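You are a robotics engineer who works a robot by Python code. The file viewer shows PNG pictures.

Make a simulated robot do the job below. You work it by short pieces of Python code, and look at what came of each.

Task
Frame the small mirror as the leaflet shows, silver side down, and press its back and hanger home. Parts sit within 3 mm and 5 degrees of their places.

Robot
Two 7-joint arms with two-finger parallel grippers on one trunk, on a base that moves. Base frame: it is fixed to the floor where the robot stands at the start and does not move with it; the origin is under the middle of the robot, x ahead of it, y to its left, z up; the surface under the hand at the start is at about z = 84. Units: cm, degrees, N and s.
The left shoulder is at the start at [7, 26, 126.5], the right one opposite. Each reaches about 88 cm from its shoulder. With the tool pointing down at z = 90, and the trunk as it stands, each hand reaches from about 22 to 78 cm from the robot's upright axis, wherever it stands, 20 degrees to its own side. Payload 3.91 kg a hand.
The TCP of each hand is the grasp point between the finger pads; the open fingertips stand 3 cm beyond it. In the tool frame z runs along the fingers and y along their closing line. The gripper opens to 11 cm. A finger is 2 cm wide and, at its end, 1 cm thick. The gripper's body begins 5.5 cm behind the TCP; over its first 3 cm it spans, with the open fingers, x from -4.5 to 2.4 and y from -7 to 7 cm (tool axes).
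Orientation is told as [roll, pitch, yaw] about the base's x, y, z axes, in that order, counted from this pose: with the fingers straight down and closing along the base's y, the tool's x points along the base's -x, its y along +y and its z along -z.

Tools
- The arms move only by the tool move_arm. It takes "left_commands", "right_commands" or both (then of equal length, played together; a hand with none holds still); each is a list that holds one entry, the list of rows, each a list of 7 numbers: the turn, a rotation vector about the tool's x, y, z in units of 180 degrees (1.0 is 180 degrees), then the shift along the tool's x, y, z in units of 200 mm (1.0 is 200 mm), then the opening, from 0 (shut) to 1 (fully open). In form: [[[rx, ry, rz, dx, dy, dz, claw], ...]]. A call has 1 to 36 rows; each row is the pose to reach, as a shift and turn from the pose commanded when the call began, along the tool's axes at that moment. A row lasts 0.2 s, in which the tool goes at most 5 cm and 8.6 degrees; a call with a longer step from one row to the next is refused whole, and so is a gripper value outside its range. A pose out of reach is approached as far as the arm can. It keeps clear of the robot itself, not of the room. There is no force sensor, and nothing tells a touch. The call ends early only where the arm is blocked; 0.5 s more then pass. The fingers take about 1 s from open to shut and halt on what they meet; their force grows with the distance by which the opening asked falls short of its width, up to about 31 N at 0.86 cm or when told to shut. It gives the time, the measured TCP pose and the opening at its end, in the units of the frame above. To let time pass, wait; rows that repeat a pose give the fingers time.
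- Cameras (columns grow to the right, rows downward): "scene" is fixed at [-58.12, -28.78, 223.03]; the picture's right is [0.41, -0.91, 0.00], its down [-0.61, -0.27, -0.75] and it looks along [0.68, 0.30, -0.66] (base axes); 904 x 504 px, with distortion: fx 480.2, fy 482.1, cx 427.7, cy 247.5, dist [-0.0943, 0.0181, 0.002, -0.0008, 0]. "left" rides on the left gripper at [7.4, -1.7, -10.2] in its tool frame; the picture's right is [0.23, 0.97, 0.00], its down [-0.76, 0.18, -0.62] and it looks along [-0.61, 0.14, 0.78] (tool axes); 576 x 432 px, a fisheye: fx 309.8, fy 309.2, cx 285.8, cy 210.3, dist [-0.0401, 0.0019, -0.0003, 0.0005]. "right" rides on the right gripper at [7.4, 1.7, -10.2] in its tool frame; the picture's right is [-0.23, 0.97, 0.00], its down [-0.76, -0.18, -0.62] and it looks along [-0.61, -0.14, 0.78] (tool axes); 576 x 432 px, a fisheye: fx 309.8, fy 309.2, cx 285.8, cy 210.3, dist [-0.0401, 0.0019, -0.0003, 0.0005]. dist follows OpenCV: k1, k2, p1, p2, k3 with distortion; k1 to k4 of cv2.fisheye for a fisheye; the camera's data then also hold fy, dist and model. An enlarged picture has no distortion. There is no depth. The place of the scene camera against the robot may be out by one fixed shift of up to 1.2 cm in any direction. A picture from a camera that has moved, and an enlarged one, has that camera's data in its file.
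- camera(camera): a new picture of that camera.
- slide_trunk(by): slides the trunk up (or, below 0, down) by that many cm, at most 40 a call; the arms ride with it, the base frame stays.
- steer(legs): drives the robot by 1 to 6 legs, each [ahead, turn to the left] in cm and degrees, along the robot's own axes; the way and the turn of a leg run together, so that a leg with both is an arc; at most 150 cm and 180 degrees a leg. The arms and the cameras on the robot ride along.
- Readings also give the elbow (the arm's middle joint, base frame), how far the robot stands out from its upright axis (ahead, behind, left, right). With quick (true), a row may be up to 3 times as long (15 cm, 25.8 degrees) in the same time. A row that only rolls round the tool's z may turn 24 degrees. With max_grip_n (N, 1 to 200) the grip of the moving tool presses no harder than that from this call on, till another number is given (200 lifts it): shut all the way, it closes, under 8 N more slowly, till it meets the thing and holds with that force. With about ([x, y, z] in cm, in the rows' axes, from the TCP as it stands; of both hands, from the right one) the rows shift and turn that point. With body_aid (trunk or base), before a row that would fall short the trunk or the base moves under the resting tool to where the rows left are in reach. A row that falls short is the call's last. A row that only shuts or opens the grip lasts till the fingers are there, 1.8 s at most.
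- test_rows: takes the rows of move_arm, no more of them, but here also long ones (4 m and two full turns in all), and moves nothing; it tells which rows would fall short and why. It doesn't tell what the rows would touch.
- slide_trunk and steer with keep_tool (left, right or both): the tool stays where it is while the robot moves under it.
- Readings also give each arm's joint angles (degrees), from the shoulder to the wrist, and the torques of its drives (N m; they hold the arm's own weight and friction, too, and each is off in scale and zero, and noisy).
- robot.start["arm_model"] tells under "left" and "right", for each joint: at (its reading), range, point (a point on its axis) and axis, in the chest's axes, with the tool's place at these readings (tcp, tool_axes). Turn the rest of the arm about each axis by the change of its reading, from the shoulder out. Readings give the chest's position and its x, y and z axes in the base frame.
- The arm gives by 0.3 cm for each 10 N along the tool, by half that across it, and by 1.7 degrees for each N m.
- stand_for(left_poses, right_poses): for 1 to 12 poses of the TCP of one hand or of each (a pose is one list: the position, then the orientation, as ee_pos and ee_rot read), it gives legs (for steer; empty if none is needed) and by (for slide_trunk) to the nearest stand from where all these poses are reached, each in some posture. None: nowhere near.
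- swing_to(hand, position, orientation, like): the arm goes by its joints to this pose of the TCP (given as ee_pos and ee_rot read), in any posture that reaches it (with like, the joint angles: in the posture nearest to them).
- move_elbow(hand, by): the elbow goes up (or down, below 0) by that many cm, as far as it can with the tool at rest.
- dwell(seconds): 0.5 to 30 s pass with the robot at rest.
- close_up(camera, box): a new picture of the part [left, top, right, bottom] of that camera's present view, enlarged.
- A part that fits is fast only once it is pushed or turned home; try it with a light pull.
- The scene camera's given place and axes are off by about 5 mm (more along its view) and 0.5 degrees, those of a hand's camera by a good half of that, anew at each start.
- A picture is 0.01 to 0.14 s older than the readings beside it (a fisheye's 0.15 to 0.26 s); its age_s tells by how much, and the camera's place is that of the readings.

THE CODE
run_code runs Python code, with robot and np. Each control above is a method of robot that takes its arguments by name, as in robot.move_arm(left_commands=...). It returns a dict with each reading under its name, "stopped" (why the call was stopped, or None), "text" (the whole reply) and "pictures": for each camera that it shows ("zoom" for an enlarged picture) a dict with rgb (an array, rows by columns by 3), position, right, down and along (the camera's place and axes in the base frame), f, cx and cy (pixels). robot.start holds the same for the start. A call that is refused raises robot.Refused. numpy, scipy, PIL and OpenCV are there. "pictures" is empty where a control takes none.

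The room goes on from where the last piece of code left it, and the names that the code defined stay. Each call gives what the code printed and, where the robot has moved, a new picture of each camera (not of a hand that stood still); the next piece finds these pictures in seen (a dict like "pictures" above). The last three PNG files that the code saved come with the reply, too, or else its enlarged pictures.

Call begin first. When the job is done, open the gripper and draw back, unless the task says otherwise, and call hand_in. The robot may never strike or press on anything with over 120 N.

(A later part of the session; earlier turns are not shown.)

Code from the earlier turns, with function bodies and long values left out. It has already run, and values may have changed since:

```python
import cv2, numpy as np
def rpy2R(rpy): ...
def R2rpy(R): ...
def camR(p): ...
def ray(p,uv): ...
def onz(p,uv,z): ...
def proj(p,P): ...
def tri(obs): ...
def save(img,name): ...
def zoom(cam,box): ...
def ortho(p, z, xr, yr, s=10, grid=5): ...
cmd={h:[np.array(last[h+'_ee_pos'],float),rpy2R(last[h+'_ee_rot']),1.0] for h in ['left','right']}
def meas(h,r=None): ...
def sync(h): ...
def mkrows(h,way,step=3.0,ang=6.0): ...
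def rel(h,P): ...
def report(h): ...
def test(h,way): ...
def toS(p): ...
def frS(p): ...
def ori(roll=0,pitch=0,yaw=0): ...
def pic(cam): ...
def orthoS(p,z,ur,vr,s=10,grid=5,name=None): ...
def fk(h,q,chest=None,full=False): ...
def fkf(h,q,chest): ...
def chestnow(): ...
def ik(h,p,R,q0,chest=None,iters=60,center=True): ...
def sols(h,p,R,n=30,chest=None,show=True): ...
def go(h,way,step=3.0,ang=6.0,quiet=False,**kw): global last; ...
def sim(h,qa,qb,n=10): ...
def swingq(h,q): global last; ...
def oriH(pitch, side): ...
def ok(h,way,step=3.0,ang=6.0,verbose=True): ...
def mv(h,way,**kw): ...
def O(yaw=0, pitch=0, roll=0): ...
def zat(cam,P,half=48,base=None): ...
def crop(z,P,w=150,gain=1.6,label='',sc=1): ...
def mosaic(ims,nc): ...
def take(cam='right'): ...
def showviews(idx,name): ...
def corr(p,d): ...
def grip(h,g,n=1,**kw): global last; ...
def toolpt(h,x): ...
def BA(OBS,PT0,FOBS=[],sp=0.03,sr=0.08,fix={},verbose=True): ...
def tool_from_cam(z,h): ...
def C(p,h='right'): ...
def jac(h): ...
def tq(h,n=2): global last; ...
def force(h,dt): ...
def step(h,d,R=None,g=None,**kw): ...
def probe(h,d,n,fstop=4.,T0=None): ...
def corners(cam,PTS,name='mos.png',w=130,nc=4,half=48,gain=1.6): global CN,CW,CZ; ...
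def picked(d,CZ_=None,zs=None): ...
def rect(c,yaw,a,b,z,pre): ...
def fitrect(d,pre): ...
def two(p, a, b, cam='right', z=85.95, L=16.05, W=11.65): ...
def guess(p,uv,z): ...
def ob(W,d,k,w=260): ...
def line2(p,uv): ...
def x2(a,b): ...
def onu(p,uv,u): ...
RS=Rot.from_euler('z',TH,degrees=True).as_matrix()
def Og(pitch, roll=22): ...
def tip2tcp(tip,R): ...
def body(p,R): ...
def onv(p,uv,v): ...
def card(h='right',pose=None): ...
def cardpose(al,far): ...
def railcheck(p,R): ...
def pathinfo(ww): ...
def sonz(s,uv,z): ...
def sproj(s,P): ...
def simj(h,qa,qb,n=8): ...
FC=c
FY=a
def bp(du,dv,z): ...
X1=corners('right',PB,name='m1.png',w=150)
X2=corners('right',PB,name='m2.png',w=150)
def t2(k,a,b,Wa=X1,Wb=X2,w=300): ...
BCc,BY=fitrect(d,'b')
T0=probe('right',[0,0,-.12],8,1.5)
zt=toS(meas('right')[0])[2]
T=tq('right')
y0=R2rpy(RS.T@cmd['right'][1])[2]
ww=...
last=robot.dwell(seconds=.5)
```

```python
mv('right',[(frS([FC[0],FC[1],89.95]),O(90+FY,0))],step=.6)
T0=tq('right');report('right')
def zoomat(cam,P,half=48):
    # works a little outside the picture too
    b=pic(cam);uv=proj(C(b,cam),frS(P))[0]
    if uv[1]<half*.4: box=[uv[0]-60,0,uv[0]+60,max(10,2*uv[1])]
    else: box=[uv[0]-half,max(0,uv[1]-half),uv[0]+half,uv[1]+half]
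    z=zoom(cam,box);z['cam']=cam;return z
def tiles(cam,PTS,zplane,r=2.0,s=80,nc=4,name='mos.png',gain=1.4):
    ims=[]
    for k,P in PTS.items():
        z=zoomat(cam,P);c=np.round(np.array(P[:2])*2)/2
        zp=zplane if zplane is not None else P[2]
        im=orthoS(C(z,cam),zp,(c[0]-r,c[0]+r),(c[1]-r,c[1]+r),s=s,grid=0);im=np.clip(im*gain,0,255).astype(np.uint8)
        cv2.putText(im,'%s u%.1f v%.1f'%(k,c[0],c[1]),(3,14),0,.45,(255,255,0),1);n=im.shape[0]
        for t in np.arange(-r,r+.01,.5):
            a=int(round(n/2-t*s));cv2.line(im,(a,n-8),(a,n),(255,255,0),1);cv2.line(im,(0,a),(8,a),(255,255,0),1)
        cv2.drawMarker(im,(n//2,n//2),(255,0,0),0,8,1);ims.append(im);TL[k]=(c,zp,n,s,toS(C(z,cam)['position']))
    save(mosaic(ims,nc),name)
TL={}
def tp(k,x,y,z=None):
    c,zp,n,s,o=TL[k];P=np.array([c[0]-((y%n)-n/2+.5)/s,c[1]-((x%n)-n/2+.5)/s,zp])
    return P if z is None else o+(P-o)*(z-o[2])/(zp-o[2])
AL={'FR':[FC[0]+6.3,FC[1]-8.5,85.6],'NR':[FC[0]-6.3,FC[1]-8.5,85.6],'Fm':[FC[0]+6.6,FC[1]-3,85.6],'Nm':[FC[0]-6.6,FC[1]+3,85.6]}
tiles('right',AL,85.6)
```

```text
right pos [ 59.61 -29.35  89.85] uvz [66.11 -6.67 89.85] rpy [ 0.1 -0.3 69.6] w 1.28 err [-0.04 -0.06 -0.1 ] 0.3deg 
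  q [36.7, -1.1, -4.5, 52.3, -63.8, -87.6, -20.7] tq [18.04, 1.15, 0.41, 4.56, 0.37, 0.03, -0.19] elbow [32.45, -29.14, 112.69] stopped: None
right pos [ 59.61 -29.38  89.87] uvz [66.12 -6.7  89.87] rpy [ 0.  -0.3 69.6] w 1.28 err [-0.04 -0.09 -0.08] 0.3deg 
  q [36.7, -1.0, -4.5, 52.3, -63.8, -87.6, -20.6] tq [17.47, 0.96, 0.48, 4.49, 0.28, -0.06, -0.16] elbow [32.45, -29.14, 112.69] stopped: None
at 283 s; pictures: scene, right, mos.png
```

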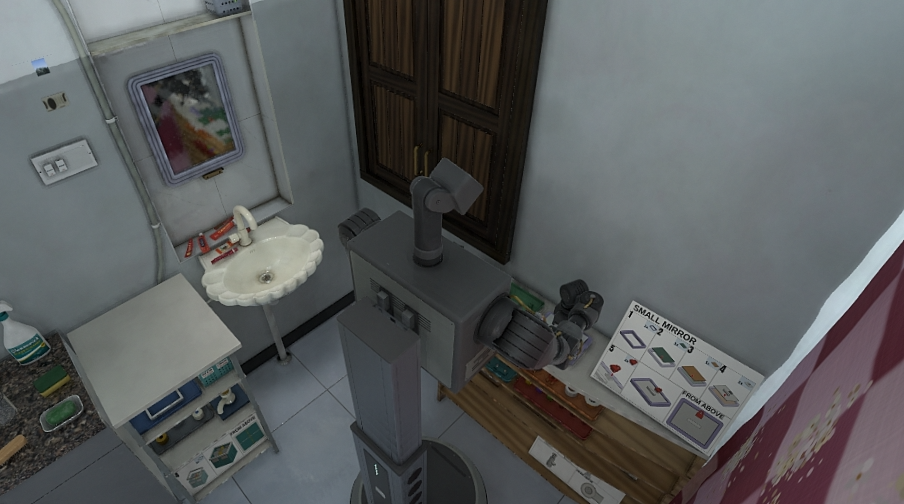

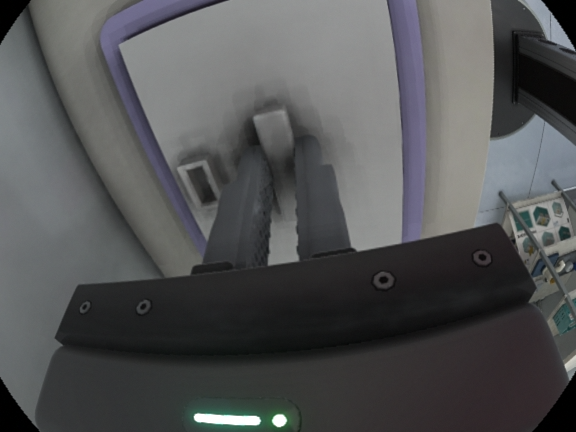

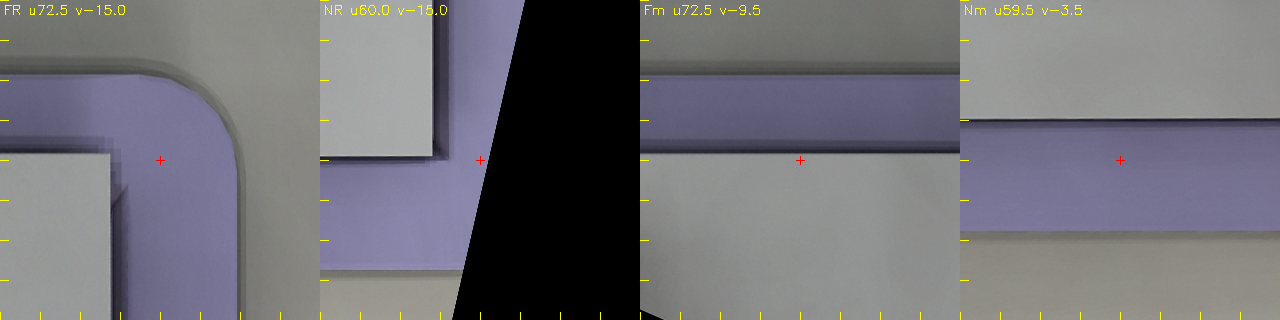

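```python
for z in [86.4,86.6,86.8]:
    a,b=tp('FR',110,154,z),tp('NR',432,156,z);print(z,a,b,'width %.2f'%(a[0]-b[0]),'centre u %.2f'%((a[0]+b[0])/2),tp('Fm',800,153,z),tp('Nm',1120,118,z))
print('frame',tp('FR',127,185),tp('FR',60,75),tp('FR',237,250),tp('NR',400,269),tp('Fm',800,75),tp('Nm',1120,231),TL['FR'][4])
```

```text
86.4 [ 72.1  -14.33  86.4 ] [ 60.3  -14.36  86.4 ] width 11.81 centre u 66.20 [72.12 -9.74 86.4 ] [60.27 -4.08 86.4 ]
86.6 [ 71.99 -14.32  86.6 ] [ 60.36 -14.35  86.6 ] width 11.63 centre u 66.17 [72.  -9.8 86.6] [60.34 -4.23 86.6 ]
86.8 [ 71.87 -14.31  86.8 ] [ 60.42 -14.33  86.8 ] width 11.45 centre u 66.15 [71.88 -9.86 86.8 ] [60.4  -4.37 86.8 ]
frame [ 72.18 -14.59  85.6 ] [ 73.56 -13.76  85.6 ] [ 71.37 -15.97  85.6 ] [ 58.63 -14.01  85.6 ] [73.56 -9.51 85.6 ] [58.61 -3.51 85.6 ] [ 64.45 -13.57  99.56]
at 283 s; pictures: none, as the robot has not moved
```

```python
go('right',[(cmd['right'][0]+frS([-.07,.08,-.2]),None)],step=.2,quiet=True)
T0=probe('right',[0,0,-.13],12,4.)
tiles('right',AL,85.6)
```

```text
cmd [66.05 -6.52 89.62] meas [66.19 -6.58 89.67] F [ 0.2 -0.1 -0.1] dT [-0.1 -0.1 -0.   0.1 -0.   0.  -0. ]
cmd [66.05 -6.52 89.49] meas [66.05 -6.5  89.57] F [ 0.1 -0.  -0.1] dT [-0.2 -0.  -0.   0.1  0.  -0.  -0. ]
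cmd [66.05 -6.52 89.36] meas [66.22 -6.6  89.38] F [ 0.1  0.1 -0.1] dT [-0.2  0.   0.2  0.1  0.  -0.   0. ]
cmd [66.05 -6.52 89.23] meas [65.99 -6.62 89.32] F [ 0.2 -0.1 -0.1] dT [-0.1 -0.1  0.   0.  -0.  -0.   0. ]
cmd [66.05 -6.52 89.1 ] meas [66.03 -6.55 89.13] F [-0.1  0.2 -0. ] dT [-0.   0.2  0.1  0.1 -0.   0.  -0. ]
cmd [66.05 -6.52 88.97] meas [66.18 -6.71 89.03] F [-0.6 -0.5  0.2] dT [ 0.2 -0.3  0.1  0.1  0.   0.2 -0. ]
cmd [66.05 -6.52 88.84] meas [66.11 -6.66 88.8 ] F [-0.3  0.4  0.3] dT [-0.3  0.5  0.2  0.2 -0.  -0.  -0. ]
cmd [66.05 -6.52 88.71] meas [66.08 -6.61 88.75] F [-0.9 -0.5  2.1] dT [-0.8 -0.1  0.1 -0.2  0.1  0.2  0. ]
cmd [66.05 -6.52 88.58] meas [66.08 -6.61 88.75] F [-1.7 -0.7  5.4] dT [-2.1  0.1  0.  -0.8  0.1  0.3  0. ]
at 299 s; pictures: scene, right, mos.png
```

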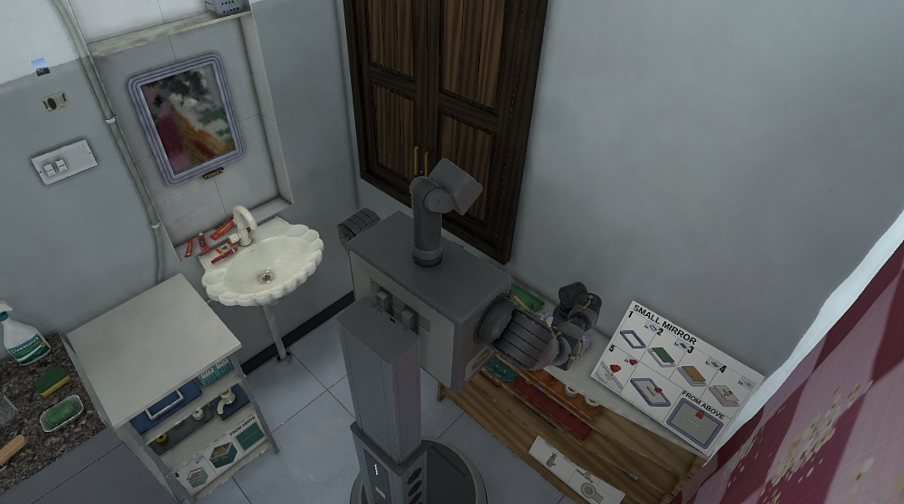

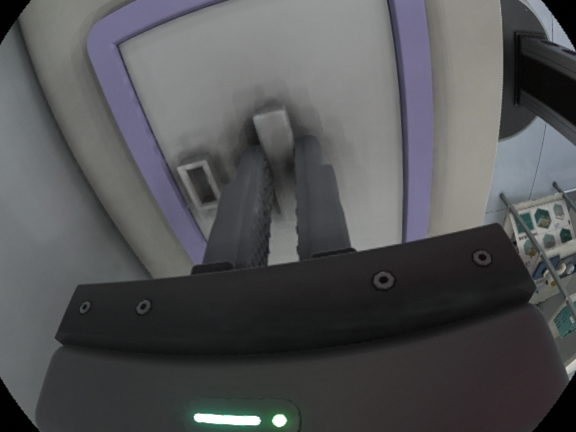

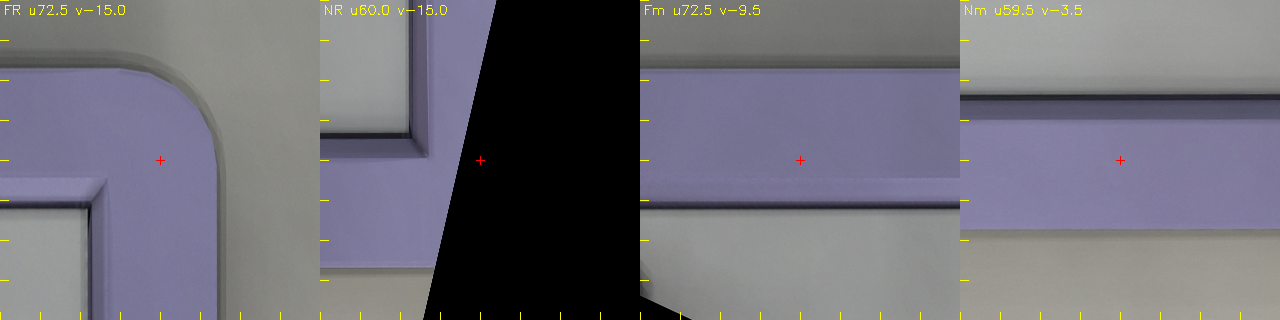

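```python
T0=probe('right',[0,0,-.12],10,22.,T0=T0)
tiles('right',AL,85.6)
```

```text
cmd [66.05 -6.52 88.46] meas [66.08 -6.6  88.75] F [-2.5 -1.   7.3] dT [-2.6  0.2 -0.1 -1.1  0.1  0.4 -0. ]
cmd [66.05 -6.52 88.34] meas [66.09 -6.59 88.75] F [-3.3 -1.4  8.9] dT [-3.1  0.1 -0.3 -1.3  0.2  0.5 -0. ]
cmd [66.05 -6.52 88.22] meas [66.09 -6.59 88.74] F [-3.8 -1.7 10.6] dT [-3.8  0.1 -0.3 -1.6  0.2  0.6 -0. ]
cmd [66.05 -6.52 88.1 ] meas [66.09 -6.59 88.74] F [-4.4 -1.8 12.6] dT [-4.4  0.2 -0.3 -2.   0.3  0.7 -0. ]
cmd [66.05 -6.52 87.98] meas [66.1  -6.59 88.74] F [-5.  -2.2 16. ] dT [-6.1  0.4 -0.4 -2.5  0.3  0.9 -0. ]
cmd [66.05 -6.52 87.86] meas [66.1  -6.59 88.74] F [-6.3 -2.3 18. ] dT [-6.2  0.5 -0.7 -2.9  0.4  0.9 -0. ]
cmd [66.05 -6.52 87.74] meas [66.11 -6.59 88.74] F [-6.9 -2.6 20.1] dT [-7.   0.5 -1.  -3.4  0.5  1.  -0. ]
cmd [66.05 -6.52 87.62] meas [66.12 -6.58 88.74] F [-7.5 -2.8 22. ] dT [-7.7  0.5 -0.9 -3.6  0.5  1.1 -0. ]
cmd [66.05 -6.52 87.5 ] meas [66.13 -6.58 88.74] F [-8.8 -3.1 25.4] dT [-9.1  0.7 -1.1 -4.   0.6  1.2 -0. ]
at 311 s; pictures: scene, mos.png
```

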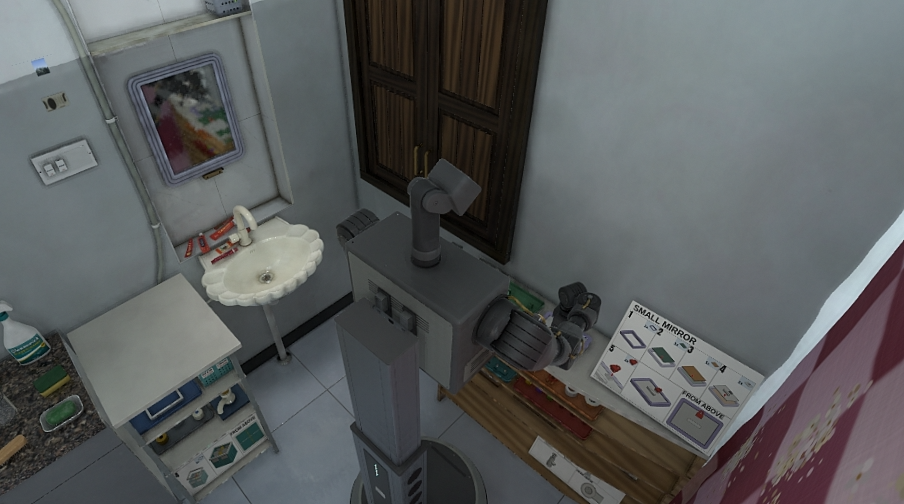

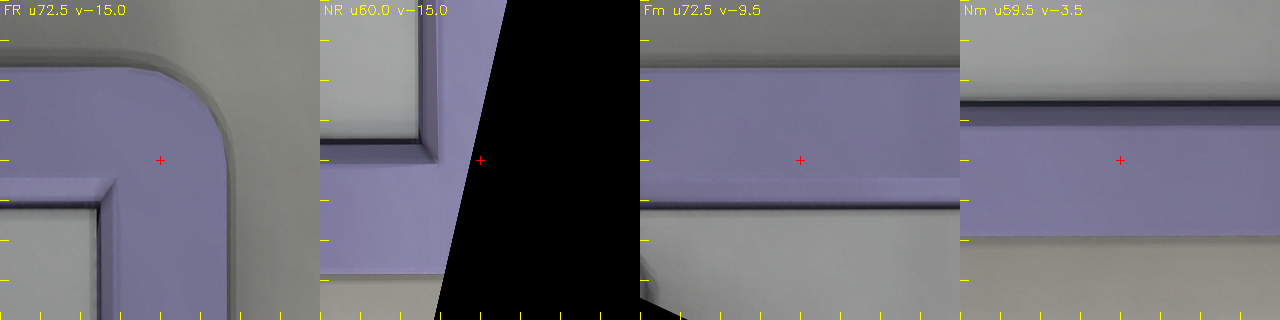

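```python
def camzoom(): return zoom('right',[70,0,190,110])
go('right',[(frS([66.05,-6.52,88.72]),None)],step=.25,quiet=True);T=tq('right');print(toS(meas('right')[0]),force('right',T-T0))
za=camzoom();sa=zoom('scene',[560,335,600,368])
for z in [88.95,89.15,89.3]:
    go('right',[(frS([66.05,-6.52,z]),None)],step=.15,quiet=True);T=tq('right',3);print(toS(meas('right')[0]),force('right',T-T0))
zb=camzoom();sb=zoom('scene',[560,335,600,368])
save(np.clip(np.hstack([za['rgb'],zb['rgb']])*1.4,0,255).astype(np.uint8),'z.png')
save(np.clip(np.hstack([sa['rgb'][:,150:750],sb['rgb'][:,150:750]])*1.4,0,255).astype(np.uint8),'s.png')
```

```text
[66.16 -6.5  88.7 ] [-0.69  0.36  3.01]
[66.15 -6.66 88.97] [-0.82  0.3  -1.11]
[65.98 -6.59 89.1 ] [-0.1   0.13 -1.53]
[66.07 -6.48 89.32] [-0.57  0.36 -1.09]
at 320 s; pictures: scene, right, left, z.png, s.png
```

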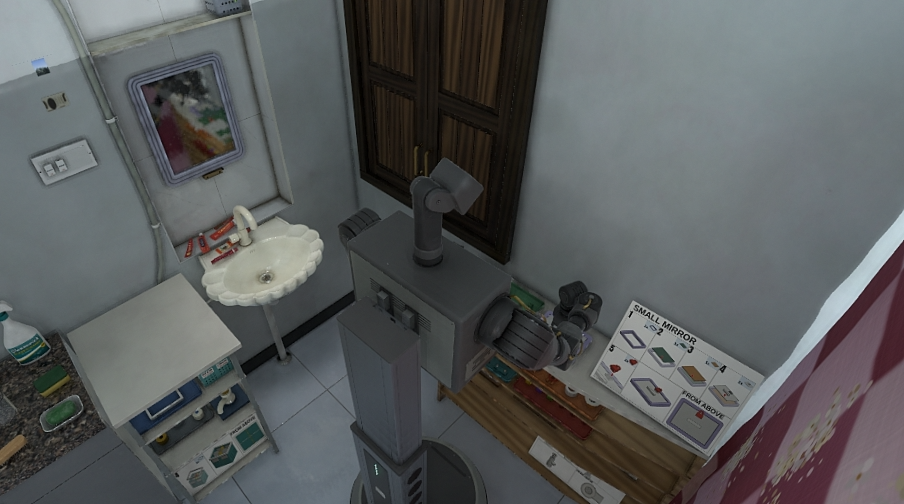

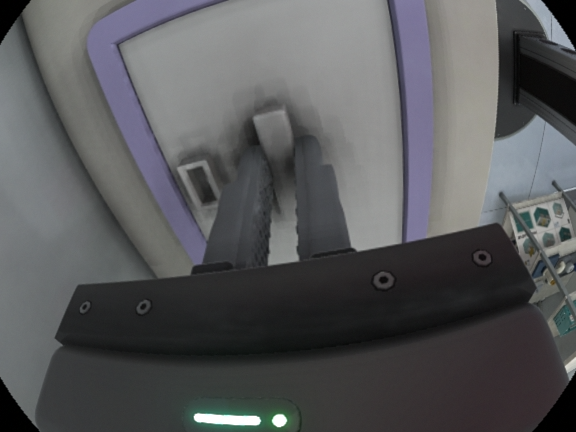

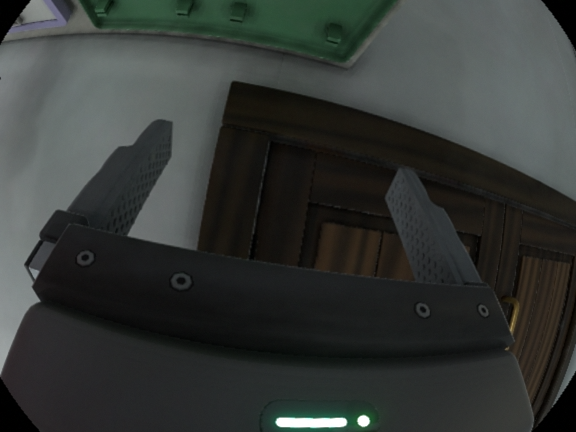

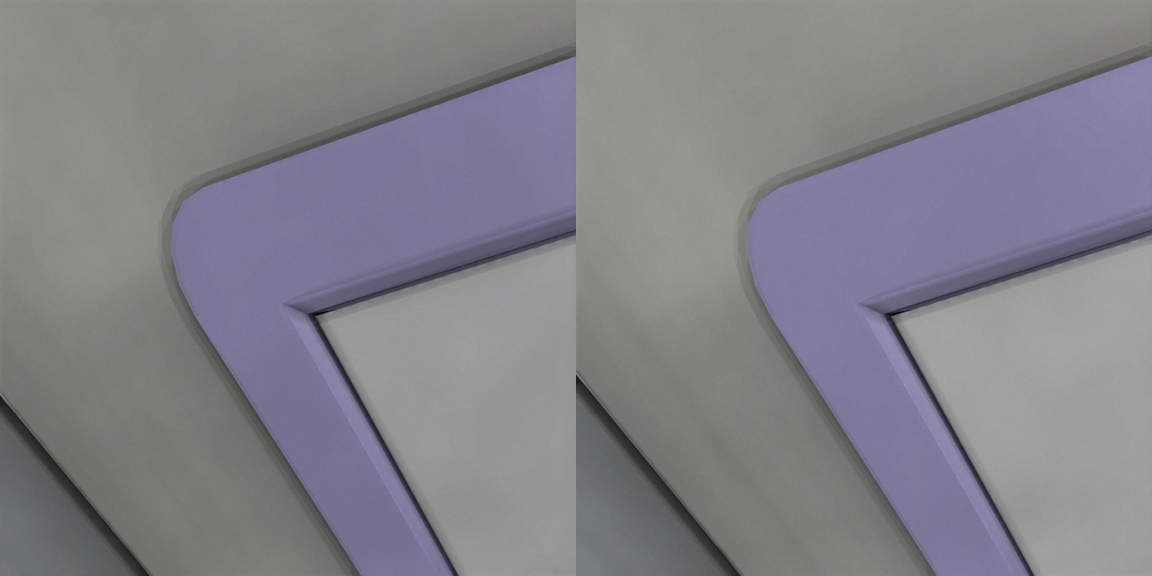

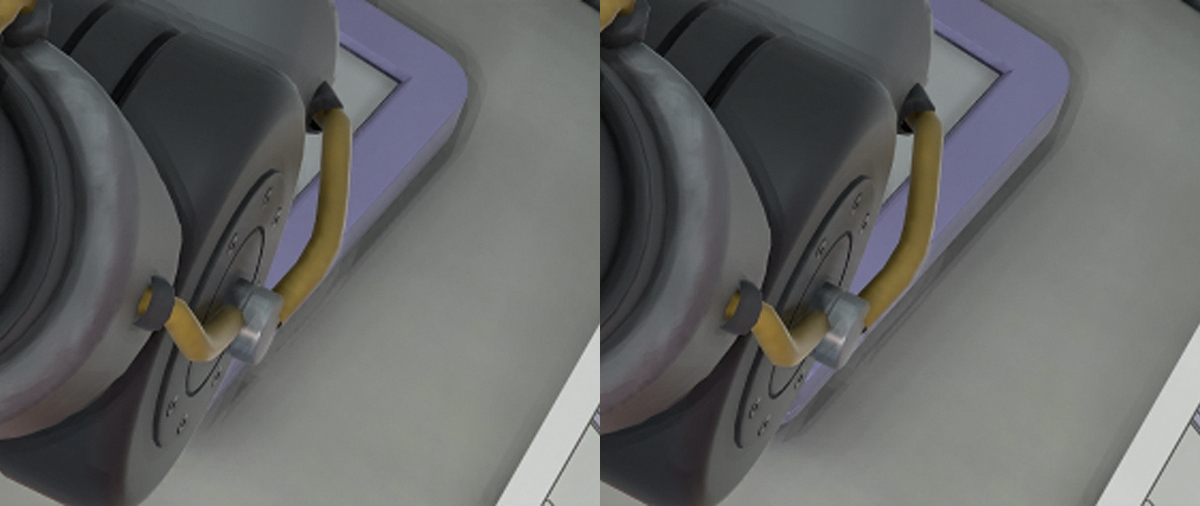

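```python
go('right',[(frS([66.1,-6.52,88.95]),None)],step=.15,quiet=True)
probe('right',[0,0,-.12],5,2.5,T0=T0)
print(grip('right',.24,2))
go('right',[(cmd['right'][0]+[0,0,1.5],None),(cmd['right'][0]+[0,0,3.8],None)],step=.7)
mv('right',[(frS([66.1,-6.5,92.5]),O(0,0),.6)],step=2,ang=7)
last=robot.dwell(seconds=.5)
SK={'sock':[FC[0]+4.05,FC[1],86.4],'fFR':[FC[0]+6.1,FC[1]-8.3,85.6],'fNR':[FC[0]-6.1,FC[1]-8.3,85.6],'fNL':[FC[0]-6.1,FC[1]+8.3,85.6]}
Y1=corners('right',SK,w=150)
```

```text
cmd [66.1  -6.52 88.83] meas [66.11 -6.6  88.86] F [ 0.3  0.1 -0.7] dT [ 0.2 -0.   0.   0.2 -0.  -0.   0. ]
cmd [66.1  -6.52 88.71] meas [66.12 -6.59 88.86] F [-0.7  0.1  1.3] dT [-0.3  0.3  0.2 -0.2  0.   0.1 -0. ]
cmd [66.1  -6.52 88.59] meas [66.12 -6.59 88.86] F [-0.3 -1.3  4.5] dT [-2.3 -0.6  0.1 -0.9 -0.1  0.3  0. ]
2.69
right pos [ 59.62 -29.32  92.27] uvz [66.11 -6.64 92.27] rpy [-0.1 -0.2 69.6] w 2.7 err [-0.04 -0.12 -0.12] 0.2deg 
  q [36.7, -4.1, 3.9, 55.5, -70.8, -95.7, -18.6] tq [17.35, 1.01, -0.14, 4.07, 0.41, 0.03, -0.23] elbow [32.8, -27.75, 113.17] stopped: None
right pos [ 59.71 -29.42  92.55] uvz [66.23 -6.7  92.55] rpy [  0.4   0.1 -20.4] w 6.6 err [ 0.05 -0.23  0.05] 0.4deg 
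  q [29.5, -6.0, -1.1, 68.4, -28.7, -99.2, 33.7] tq [15.65, -0.36, -0.19, 4.98, 0.32, -0.11, -0.18] elbow [29.53, -25.18, 109.93] stopped: None
at 332 s; pictures: scene, right, mos.png
```

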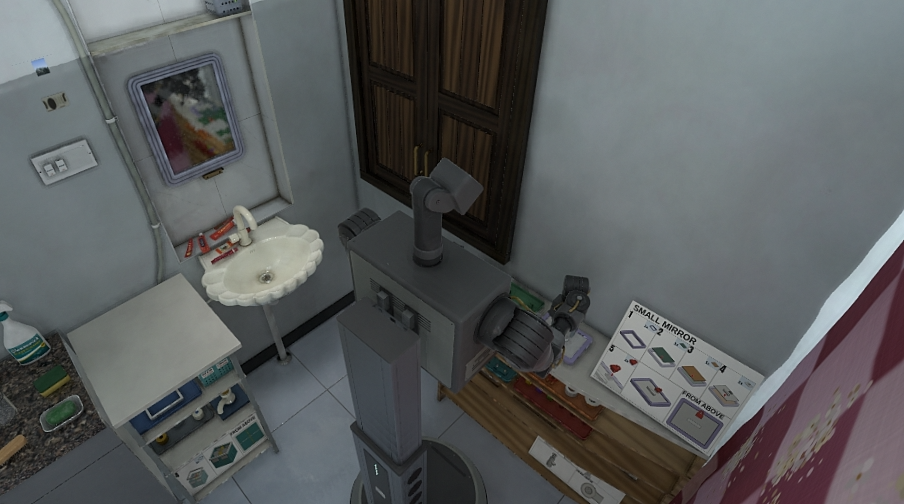

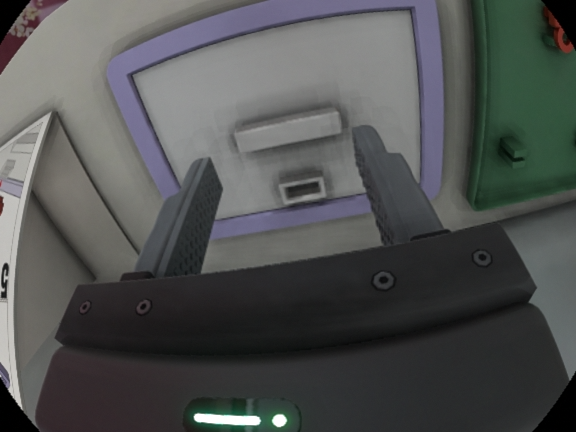

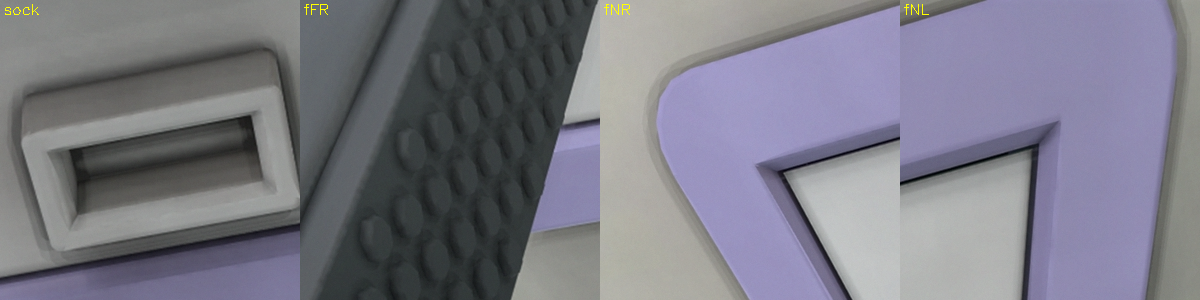

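```python
last=robot.steer(legs=[[0,13]]);sync('left');sync('right');report('right')
mv('right',[(frS([61.5,14.7,92]),O(0,4),.6)],step=2,ang=5)
last=robot.dwell(seconds=.5)
H1=zat('right',[60.5,14.7,85.8],48);save(np.clip(H1['rgb']*1.5,0,255).astype(np.uint8),'z.png')
orthoS(C(H1),86.15,(58,64),(11.7,17.7),s=100,grid=1,name='o.png');
```

```text
right pos [ 66.06 -17.13  92.57] uvz [67.88  7.03 92.57] rpy [ 0.3  0.  -7.4] w 6.6 err [0. 0. 0.] 0.0deg 
  q [29.4, -6.1, -1.1, 68.6, -28.8, -99.3, 33.7] tq [15.96, 0.03, -0.47, 4.88, 0.3, -0.04, -0.13] elbow [35.64, -19.78, 109.98] stopped: None
right pos [62.62 -7.9  91.9 ] uvz [61.43 14.48 91.9 ] rpy [  0.2  -4.1 -20.2] w 6.6 err [-0.14 -0.19 -0.1 ] 0.3deg 
  q [23.2, -8.5, -17.8, 76.3, -19.0, -97.9, 52.6] tq [14.31, -2.72, 0.16, 4.77, 0.28, 0.03, -0.21] elbow [32.28, -16.8, 108.11] stopped: None
at 336 s; pictures: scene, right, left, z.png, o.png
```

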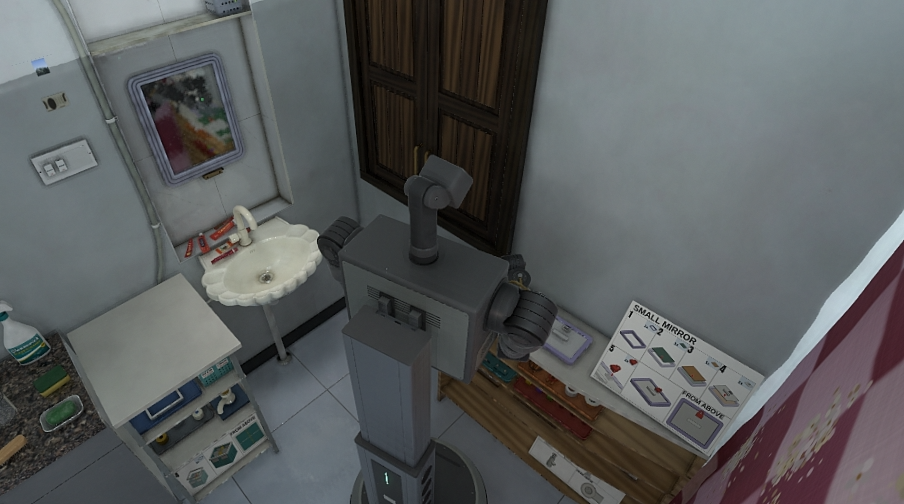

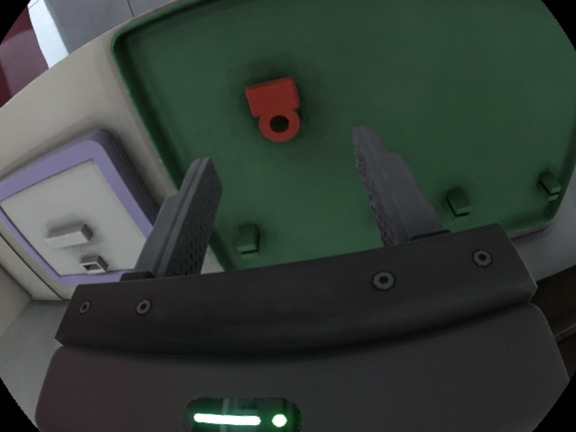

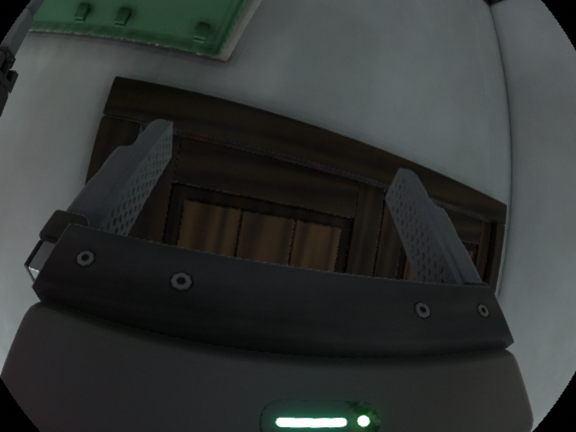

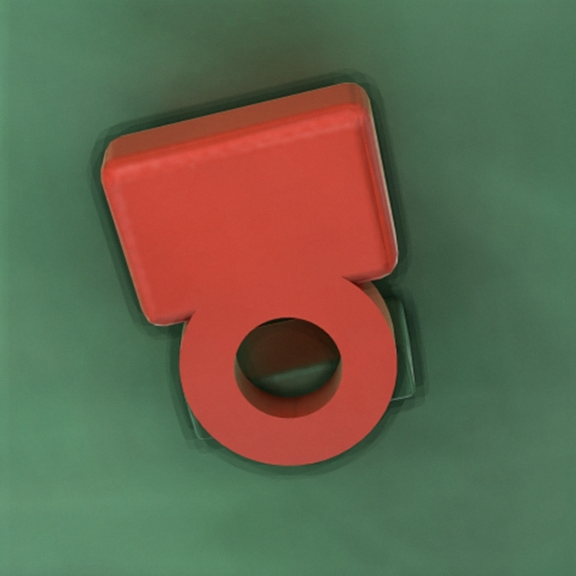

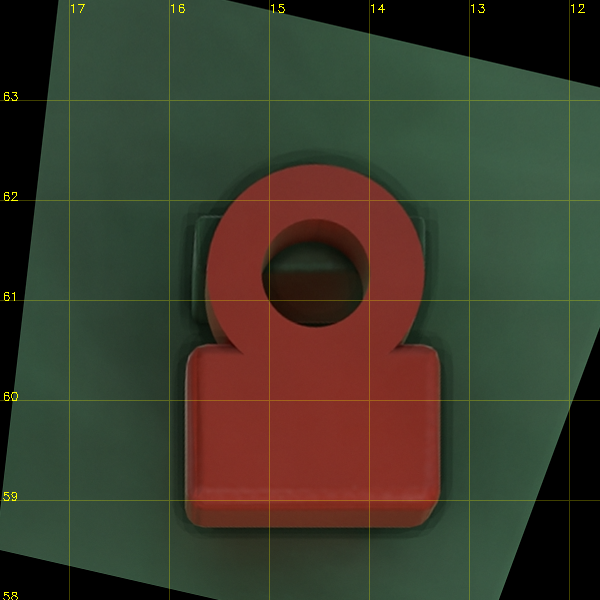

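```python
def oS(W,k,uv,z,w=300):
    p,u=ob(W,{k:uv},k,w);return toS(onz(p,u,z)[0])
print('X2 plug bottom edge',oS(X2,'han',(952,369),84.45),oS(X2,'han',(1000,359),84.45),'block top',oS(X2,'han',(936,430),86.1),oS(X2,'han',(1043,405),86.1),oS(X2,'han',(973,533),86.1),'block bottom',oS(X2,'han',(935,397),85.35),oS(X2,'han',(1039,373),85.35))
print('X1 plug',oS(X1,'han',(987,370),84.45),oS(X1,'han',(1035,374),84.45),'block',oS(X1,'han',(962,440),86.0),oS(X1,'han',(1073,400),86.0))
HC=np.array([59.77,14.56])
mv('right',[(frS([HC[0]+.05,HC[1]+.1,90.5]),O(0,0),.4),(frS([HC[0]+.05,HC[1]+.1,88.5]),O(0,0),.4)],step=.8,ang=2)
T0=tq('right');report('right')
H2=zoom('right',[215,85,355,225]);save(np.clip(H2['rgb']*1.5,0,255).astype(np.uint8),'z.png')
```

```text
X2 plug bottom edge [59.32 15.58 84.45] [60.1  15.57 84.45] block top [59.05 15.89 86.1 ] [60.72 15.94 86.1 ] [59.06 13.54 86.1 ] block bottom [59.07 15.88 85.35] [60.72 15.91 85.35]
X1 plug [59.49 15.53 84.45] [60.27 15.56 84.45] block [59.16 14.97 86.  ] [60.82 15.91 86.  ]
right pos [61.08 -7.07 88.52] uvz [59.7  14.72 88.52] rpy [  0.3   0.1 -20.2] w 4.42 err [-0.09  0.09  0.02] 0.4deg 
  q [21.7, -9.1, -19.0, 71.9, -8.7, -95.1, 43.8] tq [13.15, -2.09, -0.29, 4.87, 0.35, 0.07, -0.18] elbow [31.36, -16.36, 107.87] stopped: None
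right pos [61.08 -7.09 88.52] uvz [59.71 14.7  88.52] rpy [  0.3   0.1 -20.2] w 4.42 err [-0.09  0.07  0.02] 0.4deg 
  q [21.7, -9.0, -19.1, 71.9, -8.7, -95.1, 43.9] tq [13.66, -2.66, -0.05, 4.77, 0.3, 0.01, -0.19] elbow [31.51, -16.29, 107.43] stopped: None
at 339 s; pictures: scene, right, z.png
```

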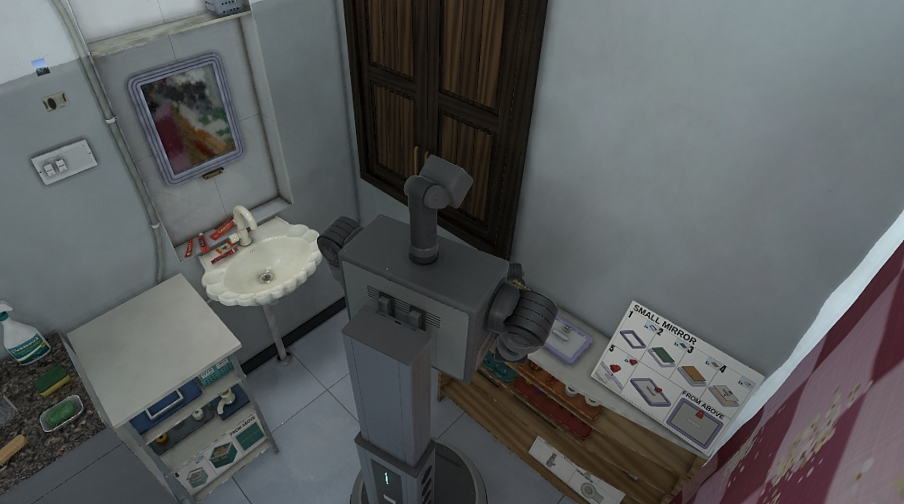

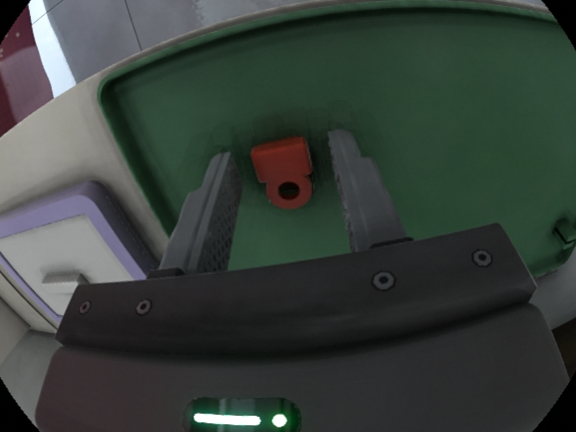

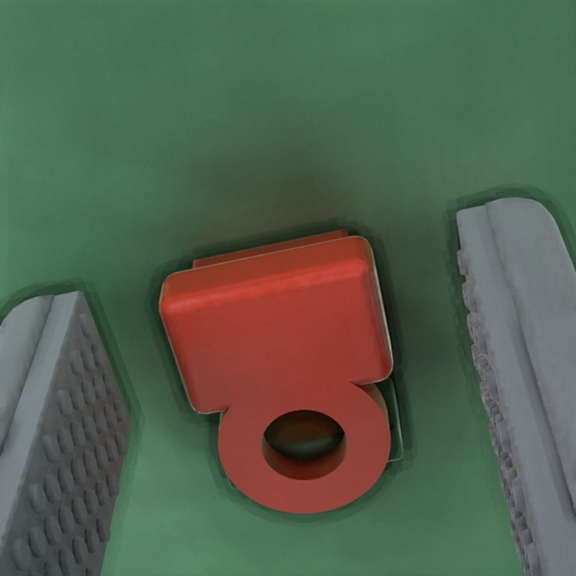

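```python
def intool(z,uv,zt):
    p,R=tool_from_cam(z,'right');c=C(z);o=R.T@(c['position']-p);d=ray(c,uv)@R
    return o+d*((zt-o[2])/d[:,2])[:,None]
pz=toS(tool_from_cam(H2,'right')[0]);print(pz)
for zt in [2.2,2.4,2.6]:
    print(zt,'ring hole',intool(H2,[[262,444],[346,432],[302,410],[306,479]],zt).tolist()[0:1],np.round(intool(H2,[[218,450],[391,436],[306,513]],zt),2).tolist())
for zt in [3.9,4.1]: print('plug',np.round(intool(H2,[[193,260],[345,230]],zt),2).tolist())
for zt in [3.1,3.3]: print('block bottom',np.round(intool(H2,[[175,272],[350,237]],zt),2).tolist())
```

```text
[59.8  14.54 88.5 ]
2.2 ring hole [[-1.1452148508493982, -0.5322344715359377, 2.1999999999999993]] [[-1.11, -1.09, 2.2], [-1.38, 1.05, 2.2], [-2.33, -0.24, 2.2]]
2.4 ring hole [[-1.2810936950938325, -0.5707550443307134, 2.4000000000000004]] [[-1.25, -1.14, 2.4], [-1.52, 1.04, 2.4], [-2.49, -0.27, 2.4]]
2.6 ring hole [[-1.4169725393382633, -0.6092756171254883, 2.5999999999999996]] [[-1.38, -1.18, 2.6], [-1.66, 1.02, 2.6], [-2.65, -0.3, 2.6]]
plug [[0.65, -1.03, 3.9], [0.63, 0.93, 3.9]]
plug [[0.56, -1.07, 4.1], [0.53, 0.91, 4.1]]
block bottom [[0.92, -1.12, 3.1], [0.9, 1.01, 3.1]]
block bottom [[0.83, -1.16, 3.3], [0.8, 1.0, 3.3]]
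at 339 s; pictures: none, as the robot has not moved
```

```python
print(grip('right',0,2,max_grip_n=7),grip('right',0,2,max_grip_n=200))
T=tq('right');print(force('right',T-T0));zh=toS(meas('right')[0])[2]
H3=zoom('right',[235,110,331,206])
go('right',[(cmd['right'][0]+[0,0,1],None),(cmd['right'][0]+frS([.5,0,3.6]),None)],step=.6)
last=robot.dwell(seconds=.5)
H4=zoom('right',[235,110,331,206]);save(np.clip(np.hstack([H3['rgb'],H4['rgb']])*1.5,0,255).astype(np.uint8),'z.png')
```

```text
2.54 2.51
[ 0.29 -0.16 -0.19]
right pos [61.62 -7.37 92.06] uvz [60.31 14.62 92.06] rpy [  0.3   0.1 -20.2] w 2.51 err [-0.02 -0.03 -0.04] 0.4deg 
  q [22.5, -9.8, -17.9, 76.8, -8.8, -101.1, 43.0] tq [14.05, -2.87, -0.28, 4.62, 0.39, -0.04, -0.16] elbow [31.87, -16.1, 108.4] stopped: None
at 345 s; pictures: scene, right, z.png
```

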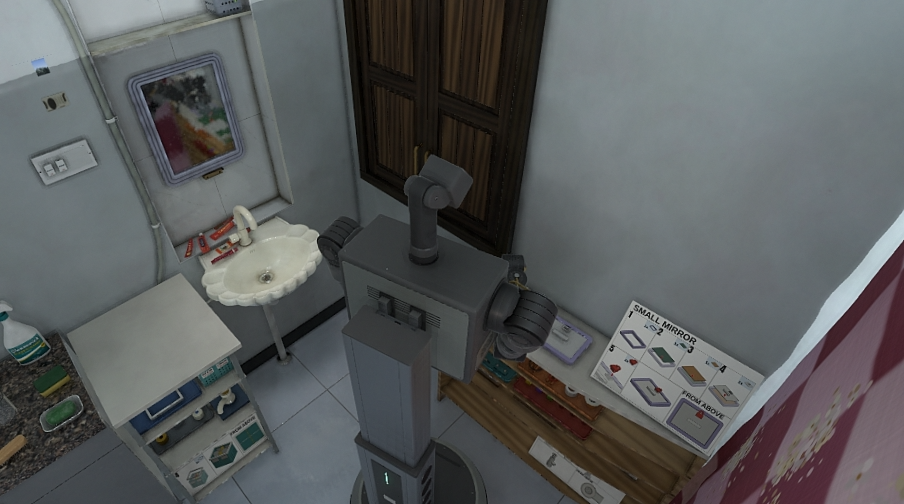

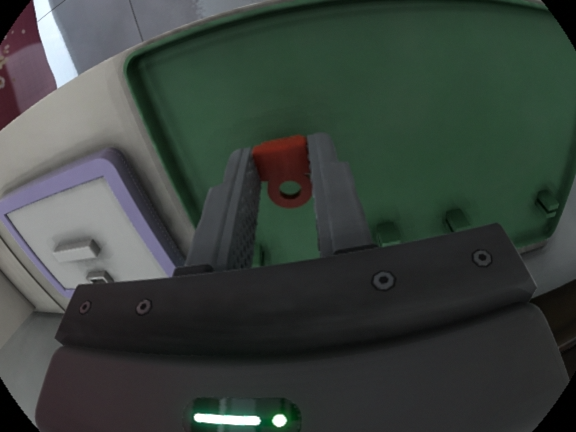

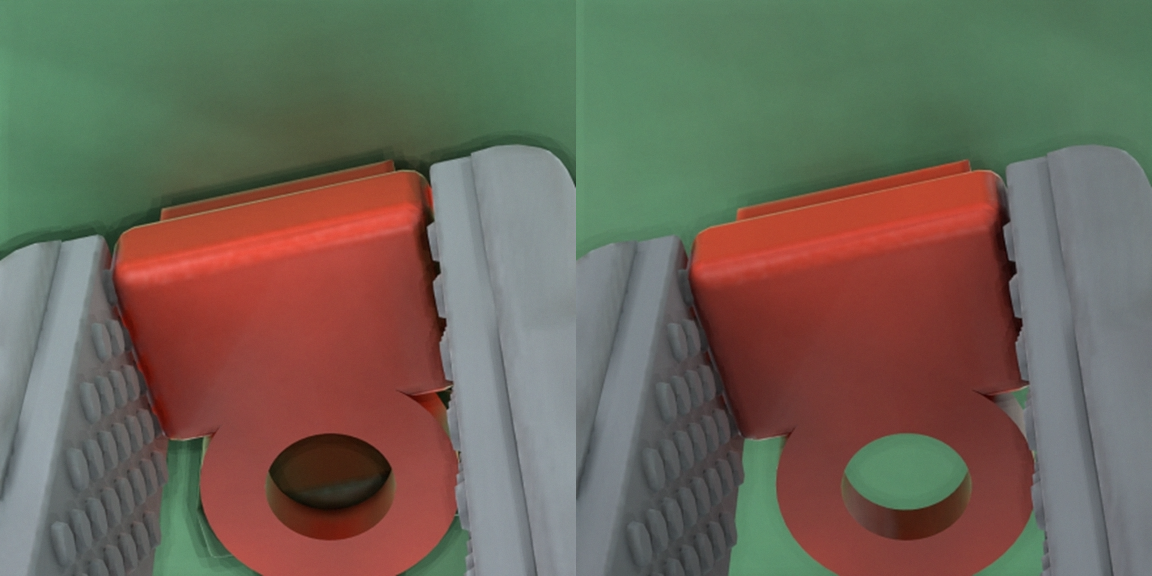

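```python
print('plug',np.round(intool(H4,[[161,209],[394,160]],4.05),2).tolist())
mv('right',[(frS([66,3,92.5]),O(0,0)),(frS([71.2,-6.55,92.3]),O(0,0))],step=1.5)
last=robot.dwell(seconds=.5)
K1=zoom('right',[225,80,331,186]);save(np.clip(K1['rgb']*1.4,0,255).astype(np.uint8),'z.png')
orthoS(C(K1),86.4,(68.2,72.2),(-8.55,-4.55),s=150,grid=.5,name='o.png');
```

```text
plug [[0.61, -1.02, 4.05], [0.61, 1.0, 4.05]]
right pos [ 64.5  -31.14  92.27] uvz [71.32 -6.64 92.27] rpy [  0.3   0.  -20.2] w 2.51 err [ 0.08 -0.13 -0.03] 0.4deg 
  q [27.2, 1.5, 8.7, 72.7, -14.0, -100.0, 19.5] tq [15.22, 3.46, -0.81, 4.96, 0.39, -0.06, -0.15] elbow [34.29, -25.28, 108.93] stopped: None
at 349 s; pictures: scene, right, z.png, o.png
```

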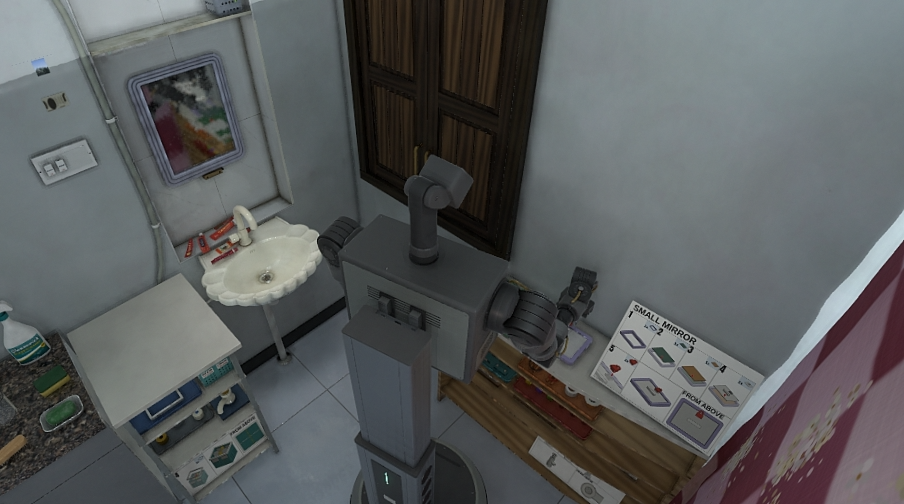

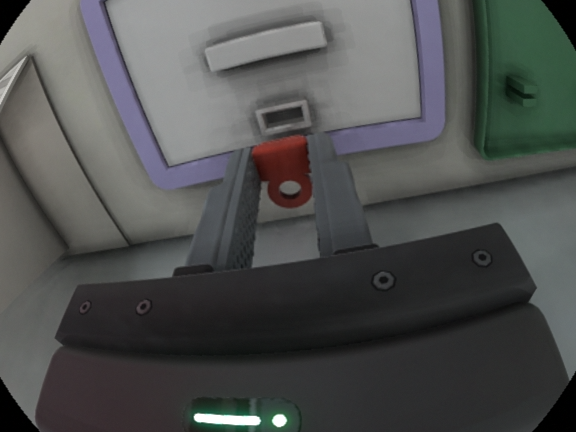

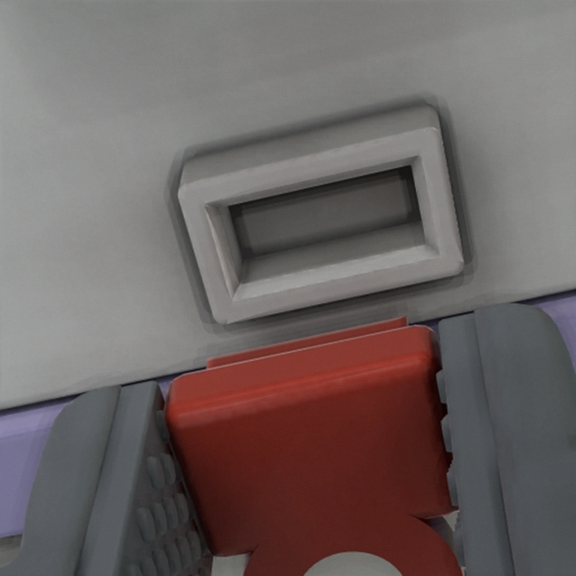

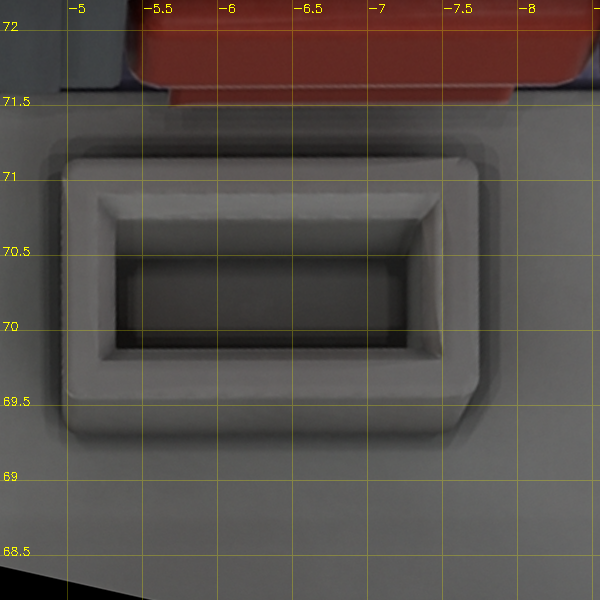

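```python
p,R=tool_from_cam(K1,'right');print(toS(p))
sc=R.T@(frS([70.355,-6.35,86.4])-p);print('socket in tool',sc)
dt=sc-np.array([.22,-.01,4.05+.45]);print(dt,toS(R@dt))
go('right',[(cmd['right'][0]+R@dt*[1,1,0],None),(cmd['right'][0]+R@dt,None)],step=.4)
T0=tq('right');report('right')
K2=zoom('right',[235,100,331,196]);save(np.clip(K2['rgb']*1.4,0,255).astype(np.uint8),'z.png')
```

```text
[71.3 -6.6 92.2]
socket in tool [0.94 0.23 5.81]
[0.72 0.24 1.31] [-0.72  0.24 -1.3 ]
right pos [ 63.89 -30.64  90.93] uvz [70.57 -6.39 90.93] rpy [  0.3   0.1 -20.2] w 2.51 err [ 0.06 -0.1  -0.07] 0.4deg 
  q [26.0, 1.4, 7.9, 72.2, -13.7, -98.3, 20.0] tq [14.95, 3.23, -0.1, 5.11, 0.33, 0.03, -0.18] elbow [33.47, -25.18, 108.59] stopped: None
right pos [ 63.88 -30.63  90.96] uvz [70.56 -6.38 90.96] rpy [  0.3   0.1 -20.2] w 2.51 err [ 0.05 -0.09 -0.04] 0.4deg 
  q [26.0, 1.4, 7.9, 72.3, -13.7, -98.4, 20.0] tq [15.48, 3.14, -0.35, 4.88, 0.28, -0.01, -0.18] elbow [33.47, -25.04, 108.39] stopped: None
at 352 s; pictures: scene, right, z.png
```

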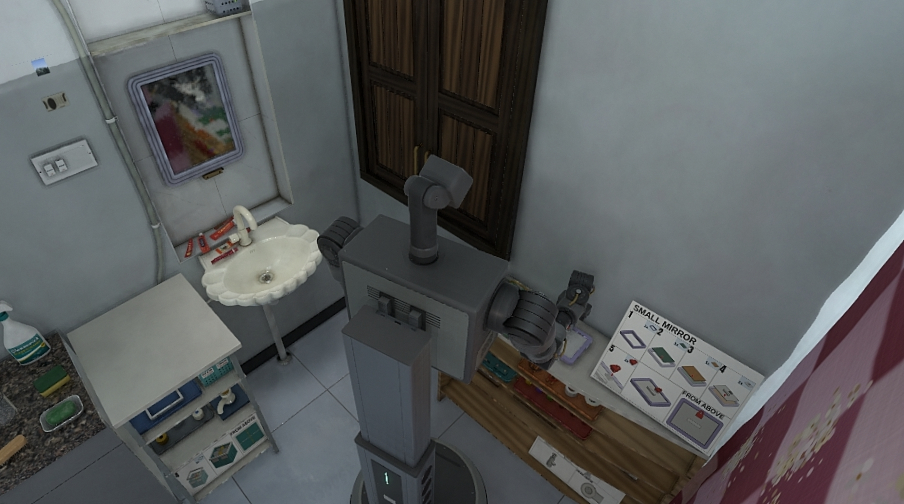

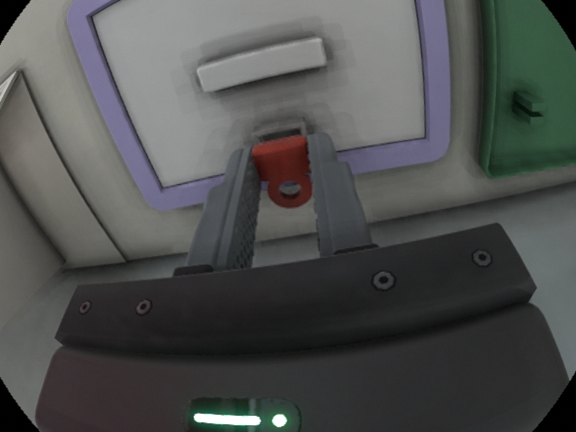

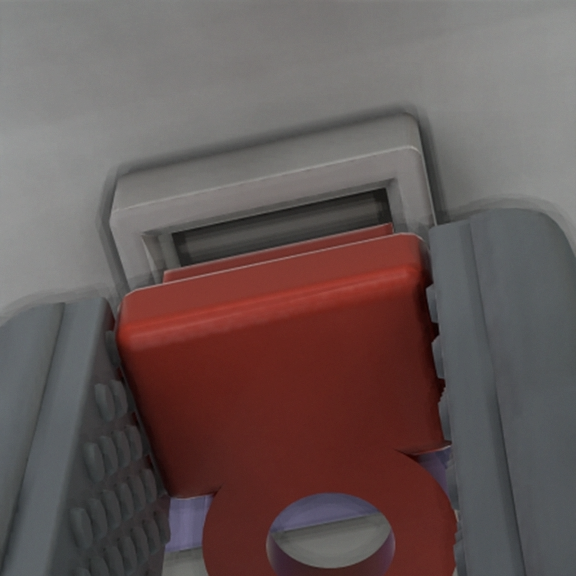

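```python
pl=intool(K2,[[163,272],[391,223]],4.05);print('plug near edge',pl,np.linalg.norm(pl[0]-pl[1]))
for zt in [4.3,4.5,4.7]:
    a=intool(K2,[[141,231],[398,177]],zt);b=intool(K2,[[170,233],[387,187]],zt+.17);print(zt,'chamfer top',np.round(a[:,:2],2).tolist(),'%.2f'%np.linalg.norm(a[0]-a[1]),'inner',np.round(b[:,:2],2).tolist(),'%.2f'%np.linalg.norm(b[0]-b[1]))
```

```text
plug near edge [[ 0.6  -1.02  4.05]
 [ 0.61  0.99  4.05]] 2.005963565682549
4.3 chamfer top [[0.9, -1.15], [0.89, 1.11]] 2.26 inner [[0.75, -0.94], [0.75, 0.99]] 1.94
4.5 chamfer top [[0.81, -1.19], [0.8, 1.1]] 2.29 inner [[0.66, -0.98], [0.66, 0.98]] 1.96
4.7 chamfer top [[0.73, -1.23], [0.71, 1.09]] 2.33 inner [[0.58, -1.02], [0.57, 0.97]] 1.99
at 352 s; pictures: none, as the robot has not moved
```

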